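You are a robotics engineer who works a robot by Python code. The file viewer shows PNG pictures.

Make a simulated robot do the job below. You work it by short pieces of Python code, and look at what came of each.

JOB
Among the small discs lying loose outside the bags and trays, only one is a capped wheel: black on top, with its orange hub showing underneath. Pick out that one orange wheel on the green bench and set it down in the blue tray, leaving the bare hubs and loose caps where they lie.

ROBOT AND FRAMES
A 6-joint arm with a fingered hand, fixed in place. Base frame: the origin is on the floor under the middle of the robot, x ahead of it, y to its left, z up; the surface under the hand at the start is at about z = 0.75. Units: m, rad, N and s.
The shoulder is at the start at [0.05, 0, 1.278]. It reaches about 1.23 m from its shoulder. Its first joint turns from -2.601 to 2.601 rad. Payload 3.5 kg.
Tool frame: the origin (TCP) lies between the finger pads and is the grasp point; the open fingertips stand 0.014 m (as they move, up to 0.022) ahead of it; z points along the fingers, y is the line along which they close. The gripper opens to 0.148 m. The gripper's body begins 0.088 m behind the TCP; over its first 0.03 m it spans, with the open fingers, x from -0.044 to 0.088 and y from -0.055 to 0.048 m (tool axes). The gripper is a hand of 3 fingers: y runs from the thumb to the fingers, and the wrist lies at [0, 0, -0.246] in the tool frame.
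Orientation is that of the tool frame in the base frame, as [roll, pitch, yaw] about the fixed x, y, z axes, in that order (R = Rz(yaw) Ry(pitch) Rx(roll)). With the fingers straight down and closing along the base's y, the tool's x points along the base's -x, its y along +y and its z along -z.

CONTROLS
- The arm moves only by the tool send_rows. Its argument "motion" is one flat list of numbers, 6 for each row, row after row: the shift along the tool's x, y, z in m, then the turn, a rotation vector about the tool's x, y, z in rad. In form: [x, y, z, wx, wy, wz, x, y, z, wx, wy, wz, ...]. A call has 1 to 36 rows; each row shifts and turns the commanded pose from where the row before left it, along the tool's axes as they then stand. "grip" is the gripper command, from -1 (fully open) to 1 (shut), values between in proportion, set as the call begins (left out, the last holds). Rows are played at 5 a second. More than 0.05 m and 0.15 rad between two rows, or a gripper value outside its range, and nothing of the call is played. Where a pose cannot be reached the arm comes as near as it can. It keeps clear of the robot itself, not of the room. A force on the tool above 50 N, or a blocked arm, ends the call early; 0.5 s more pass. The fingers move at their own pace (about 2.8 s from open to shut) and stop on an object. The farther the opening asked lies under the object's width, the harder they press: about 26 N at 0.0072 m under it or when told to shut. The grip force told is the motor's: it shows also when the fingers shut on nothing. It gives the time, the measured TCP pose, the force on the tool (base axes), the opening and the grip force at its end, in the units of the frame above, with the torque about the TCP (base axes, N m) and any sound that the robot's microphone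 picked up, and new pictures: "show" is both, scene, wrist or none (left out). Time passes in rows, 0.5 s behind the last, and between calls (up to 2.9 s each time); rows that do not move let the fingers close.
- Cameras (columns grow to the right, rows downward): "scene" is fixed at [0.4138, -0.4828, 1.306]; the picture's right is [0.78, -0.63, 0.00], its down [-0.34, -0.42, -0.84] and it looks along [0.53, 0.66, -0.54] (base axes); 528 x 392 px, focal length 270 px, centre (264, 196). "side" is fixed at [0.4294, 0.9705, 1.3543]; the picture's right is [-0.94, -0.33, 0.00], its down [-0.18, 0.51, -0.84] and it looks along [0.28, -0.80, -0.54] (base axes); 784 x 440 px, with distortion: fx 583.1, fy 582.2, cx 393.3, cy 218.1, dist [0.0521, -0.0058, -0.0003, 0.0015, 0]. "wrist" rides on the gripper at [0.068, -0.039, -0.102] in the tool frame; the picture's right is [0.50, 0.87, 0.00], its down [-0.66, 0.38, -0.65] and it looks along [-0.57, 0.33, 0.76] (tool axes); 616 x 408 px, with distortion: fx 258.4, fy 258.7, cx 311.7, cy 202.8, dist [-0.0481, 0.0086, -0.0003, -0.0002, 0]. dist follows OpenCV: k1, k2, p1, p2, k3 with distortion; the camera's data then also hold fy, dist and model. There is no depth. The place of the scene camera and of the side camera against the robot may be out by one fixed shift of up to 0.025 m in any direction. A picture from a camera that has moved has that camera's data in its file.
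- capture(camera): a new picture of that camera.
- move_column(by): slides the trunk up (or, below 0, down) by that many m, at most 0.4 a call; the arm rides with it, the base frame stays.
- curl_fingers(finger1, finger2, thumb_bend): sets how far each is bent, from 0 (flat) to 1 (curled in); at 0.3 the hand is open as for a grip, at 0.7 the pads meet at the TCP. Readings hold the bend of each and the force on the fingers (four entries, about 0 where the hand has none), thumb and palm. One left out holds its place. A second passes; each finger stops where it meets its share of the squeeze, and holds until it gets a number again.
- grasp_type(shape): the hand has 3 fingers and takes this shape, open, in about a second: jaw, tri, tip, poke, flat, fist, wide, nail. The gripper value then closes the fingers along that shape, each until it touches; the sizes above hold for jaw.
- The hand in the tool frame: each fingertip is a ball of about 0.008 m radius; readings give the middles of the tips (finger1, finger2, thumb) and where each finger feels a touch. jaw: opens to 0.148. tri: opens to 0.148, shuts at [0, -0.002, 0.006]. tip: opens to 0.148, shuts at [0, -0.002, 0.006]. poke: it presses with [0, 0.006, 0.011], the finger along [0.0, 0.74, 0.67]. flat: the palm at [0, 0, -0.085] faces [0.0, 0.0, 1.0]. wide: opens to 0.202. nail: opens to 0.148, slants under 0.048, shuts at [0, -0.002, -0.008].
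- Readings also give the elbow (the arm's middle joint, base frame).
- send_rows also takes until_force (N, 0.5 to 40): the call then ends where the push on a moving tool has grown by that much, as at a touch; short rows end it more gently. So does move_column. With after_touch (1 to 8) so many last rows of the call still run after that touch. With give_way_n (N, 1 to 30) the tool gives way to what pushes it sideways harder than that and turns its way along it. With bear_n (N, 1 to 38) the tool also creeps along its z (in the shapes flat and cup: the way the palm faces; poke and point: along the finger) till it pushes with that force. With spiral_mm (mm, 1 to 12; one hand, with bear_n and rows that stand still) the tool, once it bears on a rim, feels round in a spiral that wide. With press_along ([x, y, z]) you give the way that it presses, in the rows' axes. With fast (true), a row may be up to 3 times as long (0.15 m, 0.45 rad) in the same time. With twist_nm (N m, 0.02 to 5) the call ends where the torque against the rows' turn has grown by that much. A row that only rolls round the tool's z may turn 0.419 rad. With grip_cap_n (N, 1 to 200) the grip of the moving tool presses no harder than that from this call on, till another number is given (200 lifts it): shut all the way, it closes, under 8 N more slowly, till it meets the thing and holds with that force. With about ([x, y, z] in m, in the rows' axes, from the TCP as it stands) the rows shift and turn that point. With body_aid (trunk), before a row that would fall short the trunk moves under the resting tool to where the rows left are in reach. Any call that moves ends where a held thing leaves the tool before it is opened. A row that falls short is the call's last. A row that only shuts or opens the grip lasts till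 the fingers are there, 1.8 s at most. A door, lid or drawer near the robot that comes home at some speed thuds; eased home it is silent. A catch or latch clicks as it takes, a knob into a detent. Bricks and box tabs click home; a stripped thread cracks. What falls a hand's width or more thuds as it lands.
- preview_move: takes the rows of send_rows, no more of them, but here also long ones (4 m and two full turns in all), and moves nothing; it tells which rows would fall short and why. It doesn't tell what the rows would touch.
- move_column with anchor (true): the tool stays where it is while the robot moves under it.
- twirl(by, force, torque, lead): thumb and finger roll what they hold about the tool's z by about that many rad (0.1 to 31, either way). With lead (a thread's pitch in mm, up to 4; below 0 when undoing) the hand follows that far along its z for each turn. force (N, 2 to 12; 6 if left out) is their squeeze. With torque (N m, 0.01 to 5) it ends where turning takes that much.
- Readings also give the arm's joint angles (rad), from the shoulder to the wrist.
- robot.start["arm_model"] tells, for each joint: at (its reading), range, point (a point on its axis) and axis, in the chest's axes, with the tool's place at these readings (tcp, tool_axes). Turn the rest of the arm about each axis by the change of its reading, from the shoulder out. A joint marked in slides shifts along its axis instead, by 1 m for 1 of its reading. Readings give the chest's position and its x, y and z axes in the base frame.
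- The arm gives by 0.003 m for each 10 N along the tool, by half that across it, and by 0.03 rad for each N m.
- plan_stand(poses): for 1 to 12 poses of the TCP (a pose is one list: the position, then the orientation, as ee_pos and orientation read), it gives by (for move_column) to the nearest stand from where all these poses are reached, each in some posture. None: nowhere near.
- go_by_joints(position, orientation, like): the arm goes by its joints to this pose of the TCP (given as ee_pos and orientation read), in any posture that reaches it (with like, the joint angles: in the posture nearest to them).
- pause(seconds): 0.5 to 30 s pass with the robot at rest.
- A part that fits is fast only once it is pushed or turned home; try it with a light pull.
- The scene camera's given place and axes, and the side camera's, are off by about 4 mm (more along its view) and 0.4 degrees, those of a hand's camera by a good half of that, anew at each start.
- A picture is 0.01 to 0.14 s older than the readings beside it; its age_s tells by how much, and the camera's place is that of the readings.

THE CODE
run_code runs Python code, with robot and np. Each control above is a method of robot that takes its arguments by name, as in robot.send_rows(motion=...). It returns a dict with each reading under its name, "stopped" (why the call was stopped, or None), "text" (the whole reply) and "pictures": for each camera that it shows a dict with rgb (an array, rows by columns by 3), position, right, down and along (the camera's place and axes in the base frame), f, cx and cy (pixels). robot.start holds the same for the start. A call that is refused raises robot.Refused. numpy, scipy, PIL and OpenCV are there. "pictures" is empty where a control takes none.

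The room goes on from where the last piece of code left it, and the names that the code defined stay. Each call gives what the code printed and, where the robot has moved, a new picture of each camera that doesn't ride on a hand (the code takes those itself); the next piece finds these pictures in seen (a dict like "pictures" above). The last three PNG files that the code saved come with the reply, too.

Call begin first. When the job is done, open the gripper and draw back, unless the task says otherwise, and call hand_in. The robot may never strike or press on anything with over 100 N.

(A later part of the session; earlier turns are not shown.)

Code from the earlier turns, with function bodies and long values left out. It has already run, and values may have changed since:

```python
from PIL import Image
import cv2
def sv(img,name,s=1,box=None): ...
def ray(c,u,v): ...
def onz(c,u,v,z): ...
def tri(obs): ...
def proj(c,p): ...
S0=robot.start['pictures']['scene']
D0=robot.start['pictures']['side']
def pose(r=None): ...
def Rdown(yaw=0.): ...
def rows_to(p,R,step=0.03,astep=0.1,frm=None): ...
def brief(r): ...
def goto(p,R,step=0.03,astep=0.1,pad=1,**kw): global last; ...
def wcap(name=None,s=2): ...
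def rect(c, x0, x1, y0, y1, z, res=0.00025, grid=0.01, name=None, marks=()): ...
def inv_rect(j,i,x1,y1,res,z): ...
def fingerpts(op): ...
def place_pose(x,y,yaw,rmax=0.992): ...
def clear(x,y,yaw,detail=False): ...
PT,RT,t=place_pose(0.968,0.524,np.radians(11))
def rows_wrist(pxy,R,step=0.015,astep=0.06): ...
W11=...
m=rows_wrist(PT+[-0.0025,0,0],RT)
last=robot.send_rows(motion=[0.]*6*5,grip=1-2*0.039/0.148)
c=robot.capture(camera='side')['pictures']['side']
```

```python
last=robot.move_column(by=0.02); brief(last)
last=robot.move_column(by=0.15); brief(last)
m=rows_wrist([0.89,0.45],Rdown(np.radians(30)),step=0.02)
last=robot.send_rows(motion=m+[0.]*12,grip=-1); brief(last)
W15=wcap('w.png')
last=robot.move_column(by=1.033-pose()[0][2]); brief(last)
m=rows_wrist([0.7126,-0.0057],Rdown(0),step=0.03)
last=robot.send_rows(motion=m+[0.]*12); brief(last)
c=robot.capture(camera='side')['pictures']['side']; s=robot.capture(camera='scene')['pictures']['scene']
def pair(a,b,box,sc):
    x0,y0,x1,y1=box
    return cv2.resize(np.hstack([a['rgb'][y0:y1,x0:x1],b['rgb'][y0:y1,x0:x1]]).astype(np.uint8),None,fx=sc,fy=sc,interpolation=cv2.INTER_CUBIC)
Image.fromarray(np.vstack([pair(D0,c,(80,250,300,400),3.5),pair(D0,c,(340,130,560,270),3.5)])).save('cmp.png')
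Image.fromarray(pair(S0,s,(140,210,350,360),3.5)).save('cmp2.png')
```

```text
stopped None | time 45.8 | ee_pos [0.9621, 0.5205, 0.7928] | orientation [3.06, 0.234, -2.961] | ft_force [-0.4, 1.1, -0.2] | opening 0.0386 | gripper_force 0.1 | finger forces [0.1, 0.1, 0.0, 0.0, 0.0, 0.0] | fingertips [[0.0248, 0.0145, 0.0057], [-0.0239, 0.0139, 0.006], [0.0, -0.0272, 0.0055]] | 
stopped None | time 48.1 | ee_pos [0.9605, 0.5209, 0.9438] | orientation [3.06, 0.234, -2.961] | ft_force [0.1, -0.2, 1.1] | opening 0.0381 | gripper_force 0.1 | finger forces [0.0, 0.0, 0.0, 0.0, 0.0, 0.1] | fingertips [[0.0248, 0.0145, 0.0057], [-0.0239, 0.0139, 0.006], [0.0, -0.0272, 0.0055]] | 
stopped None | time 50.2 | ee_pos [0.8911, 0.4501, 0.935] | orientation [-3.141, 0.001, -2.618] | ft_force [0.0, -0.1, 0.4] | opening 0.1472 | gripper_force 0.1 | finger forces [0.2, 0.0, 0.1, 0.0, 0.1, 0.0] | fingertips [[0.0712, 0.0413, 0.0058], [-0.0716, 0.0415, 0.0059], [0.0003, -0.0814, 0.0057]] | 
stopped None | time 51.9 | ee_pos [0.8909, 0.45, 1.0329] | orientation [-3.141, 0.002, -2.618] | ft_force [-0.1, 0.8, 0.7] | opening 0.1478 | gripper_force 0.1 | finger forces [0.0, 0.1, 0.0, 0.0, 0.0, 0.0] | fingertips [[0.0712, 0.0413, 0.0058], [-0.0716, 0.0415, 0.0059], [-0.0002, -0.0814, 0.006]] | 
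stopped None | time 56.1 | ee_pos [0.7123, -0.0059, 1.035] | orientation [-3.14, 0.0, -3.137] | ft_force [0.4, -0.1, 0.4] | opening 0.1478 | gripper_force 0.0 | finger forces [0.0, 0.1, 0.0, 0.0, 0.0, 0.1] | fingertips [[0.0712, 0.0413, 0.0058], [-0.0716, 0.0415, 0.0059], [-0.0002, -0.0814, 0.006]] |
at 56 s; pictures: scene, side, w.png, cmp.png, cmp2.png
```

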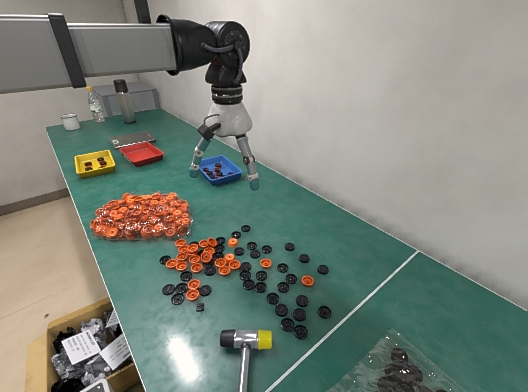

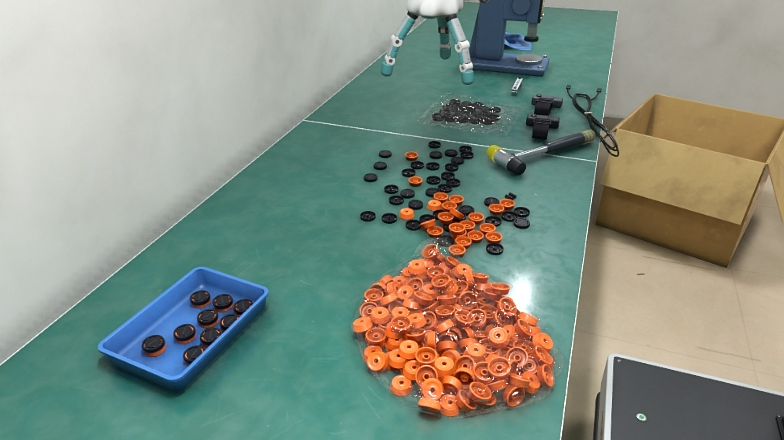

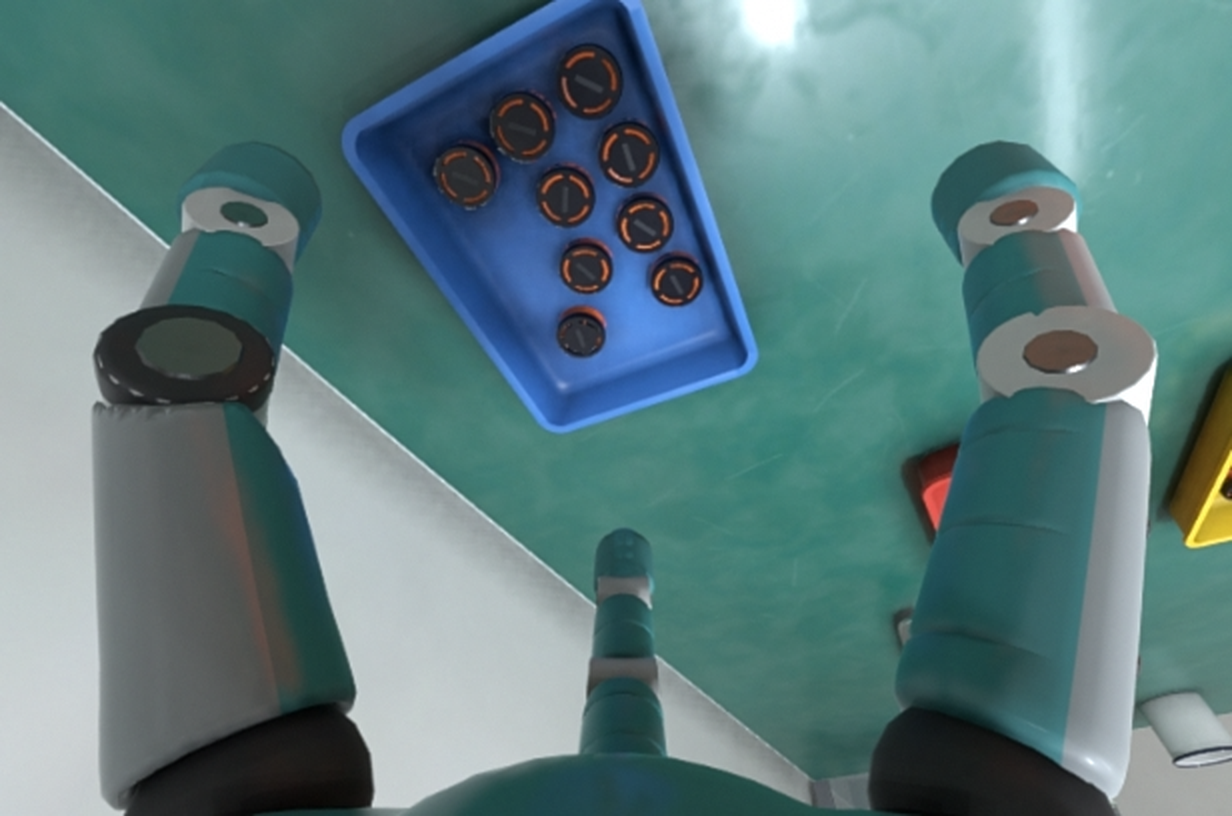

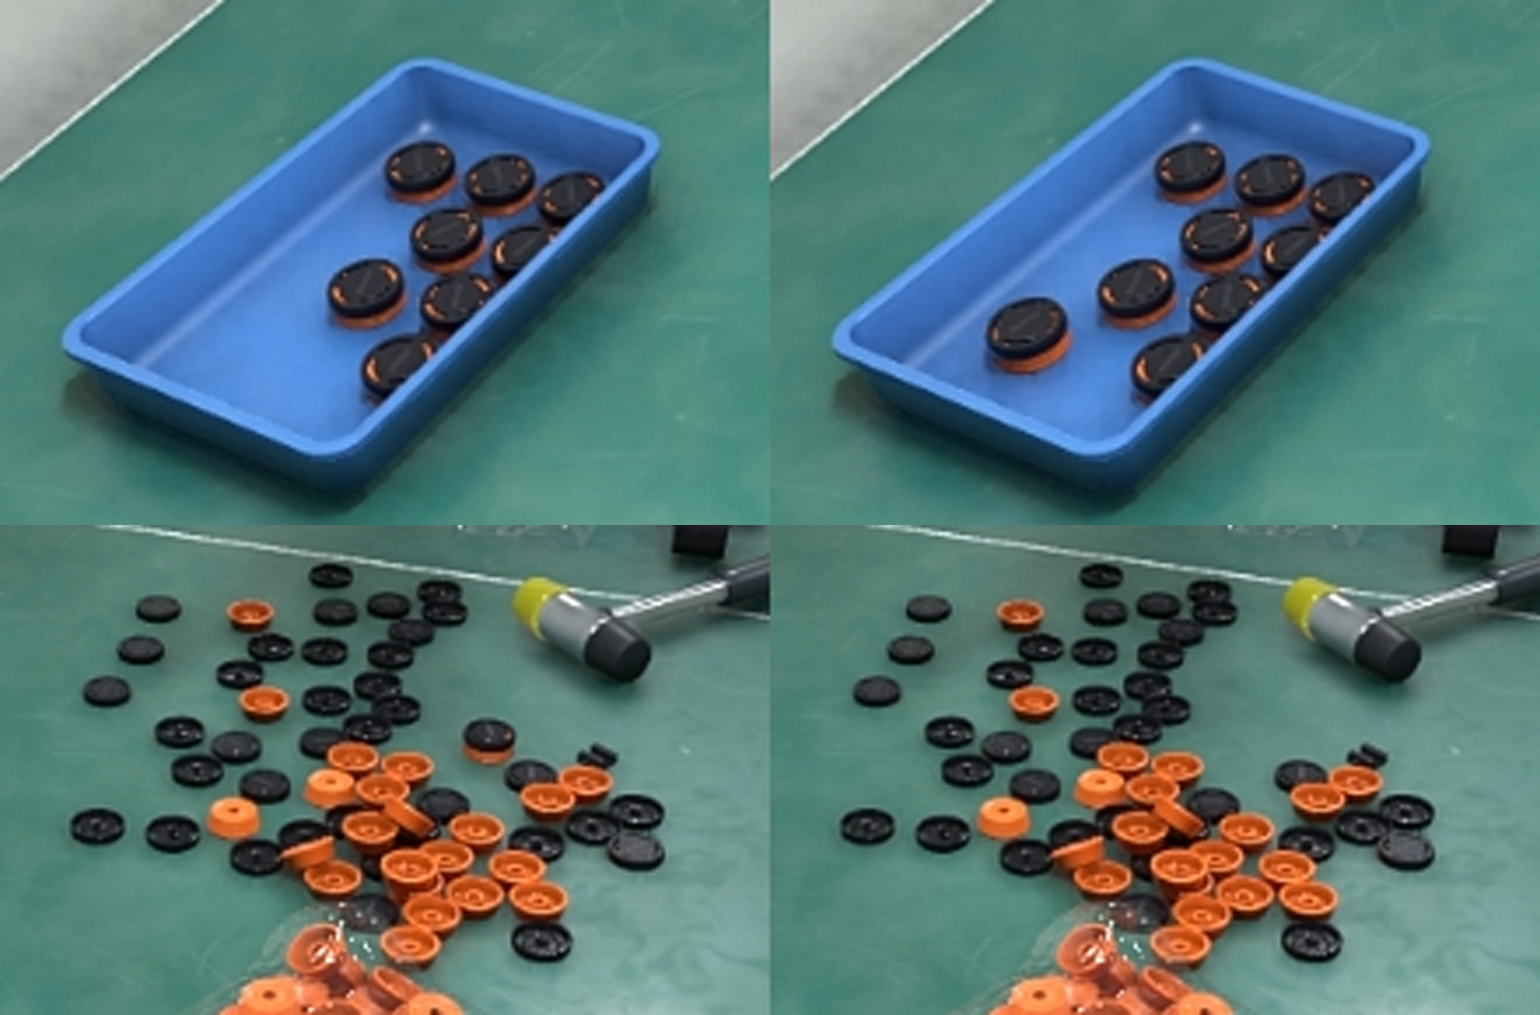

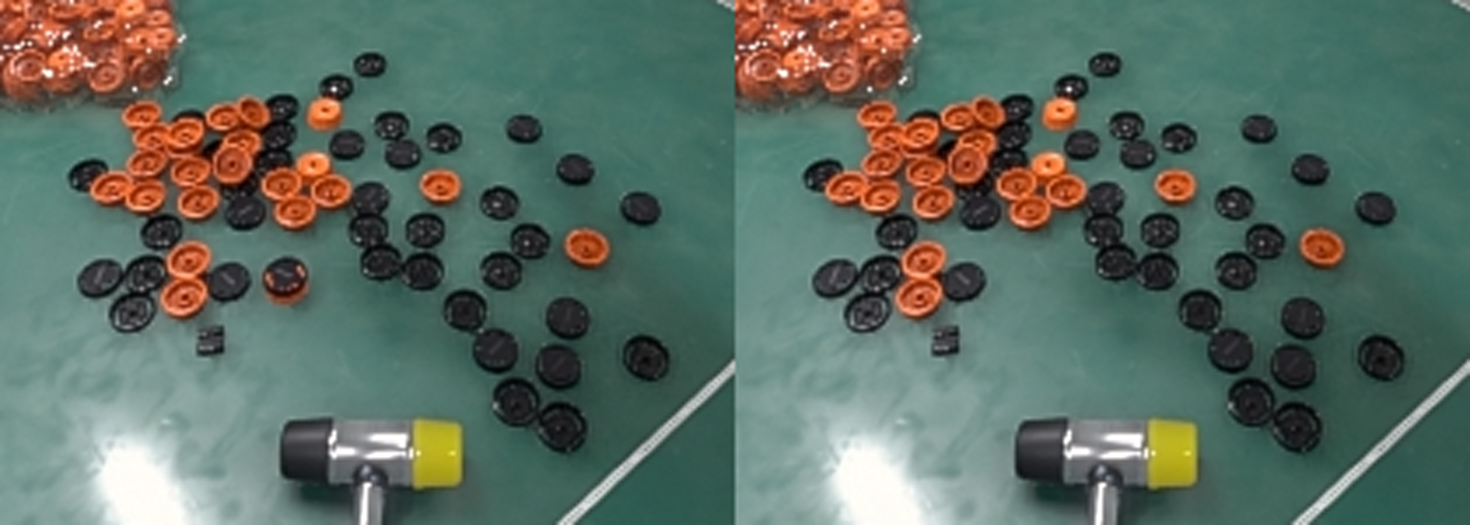

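Request:
hand_in()

```text
Handed in.
```

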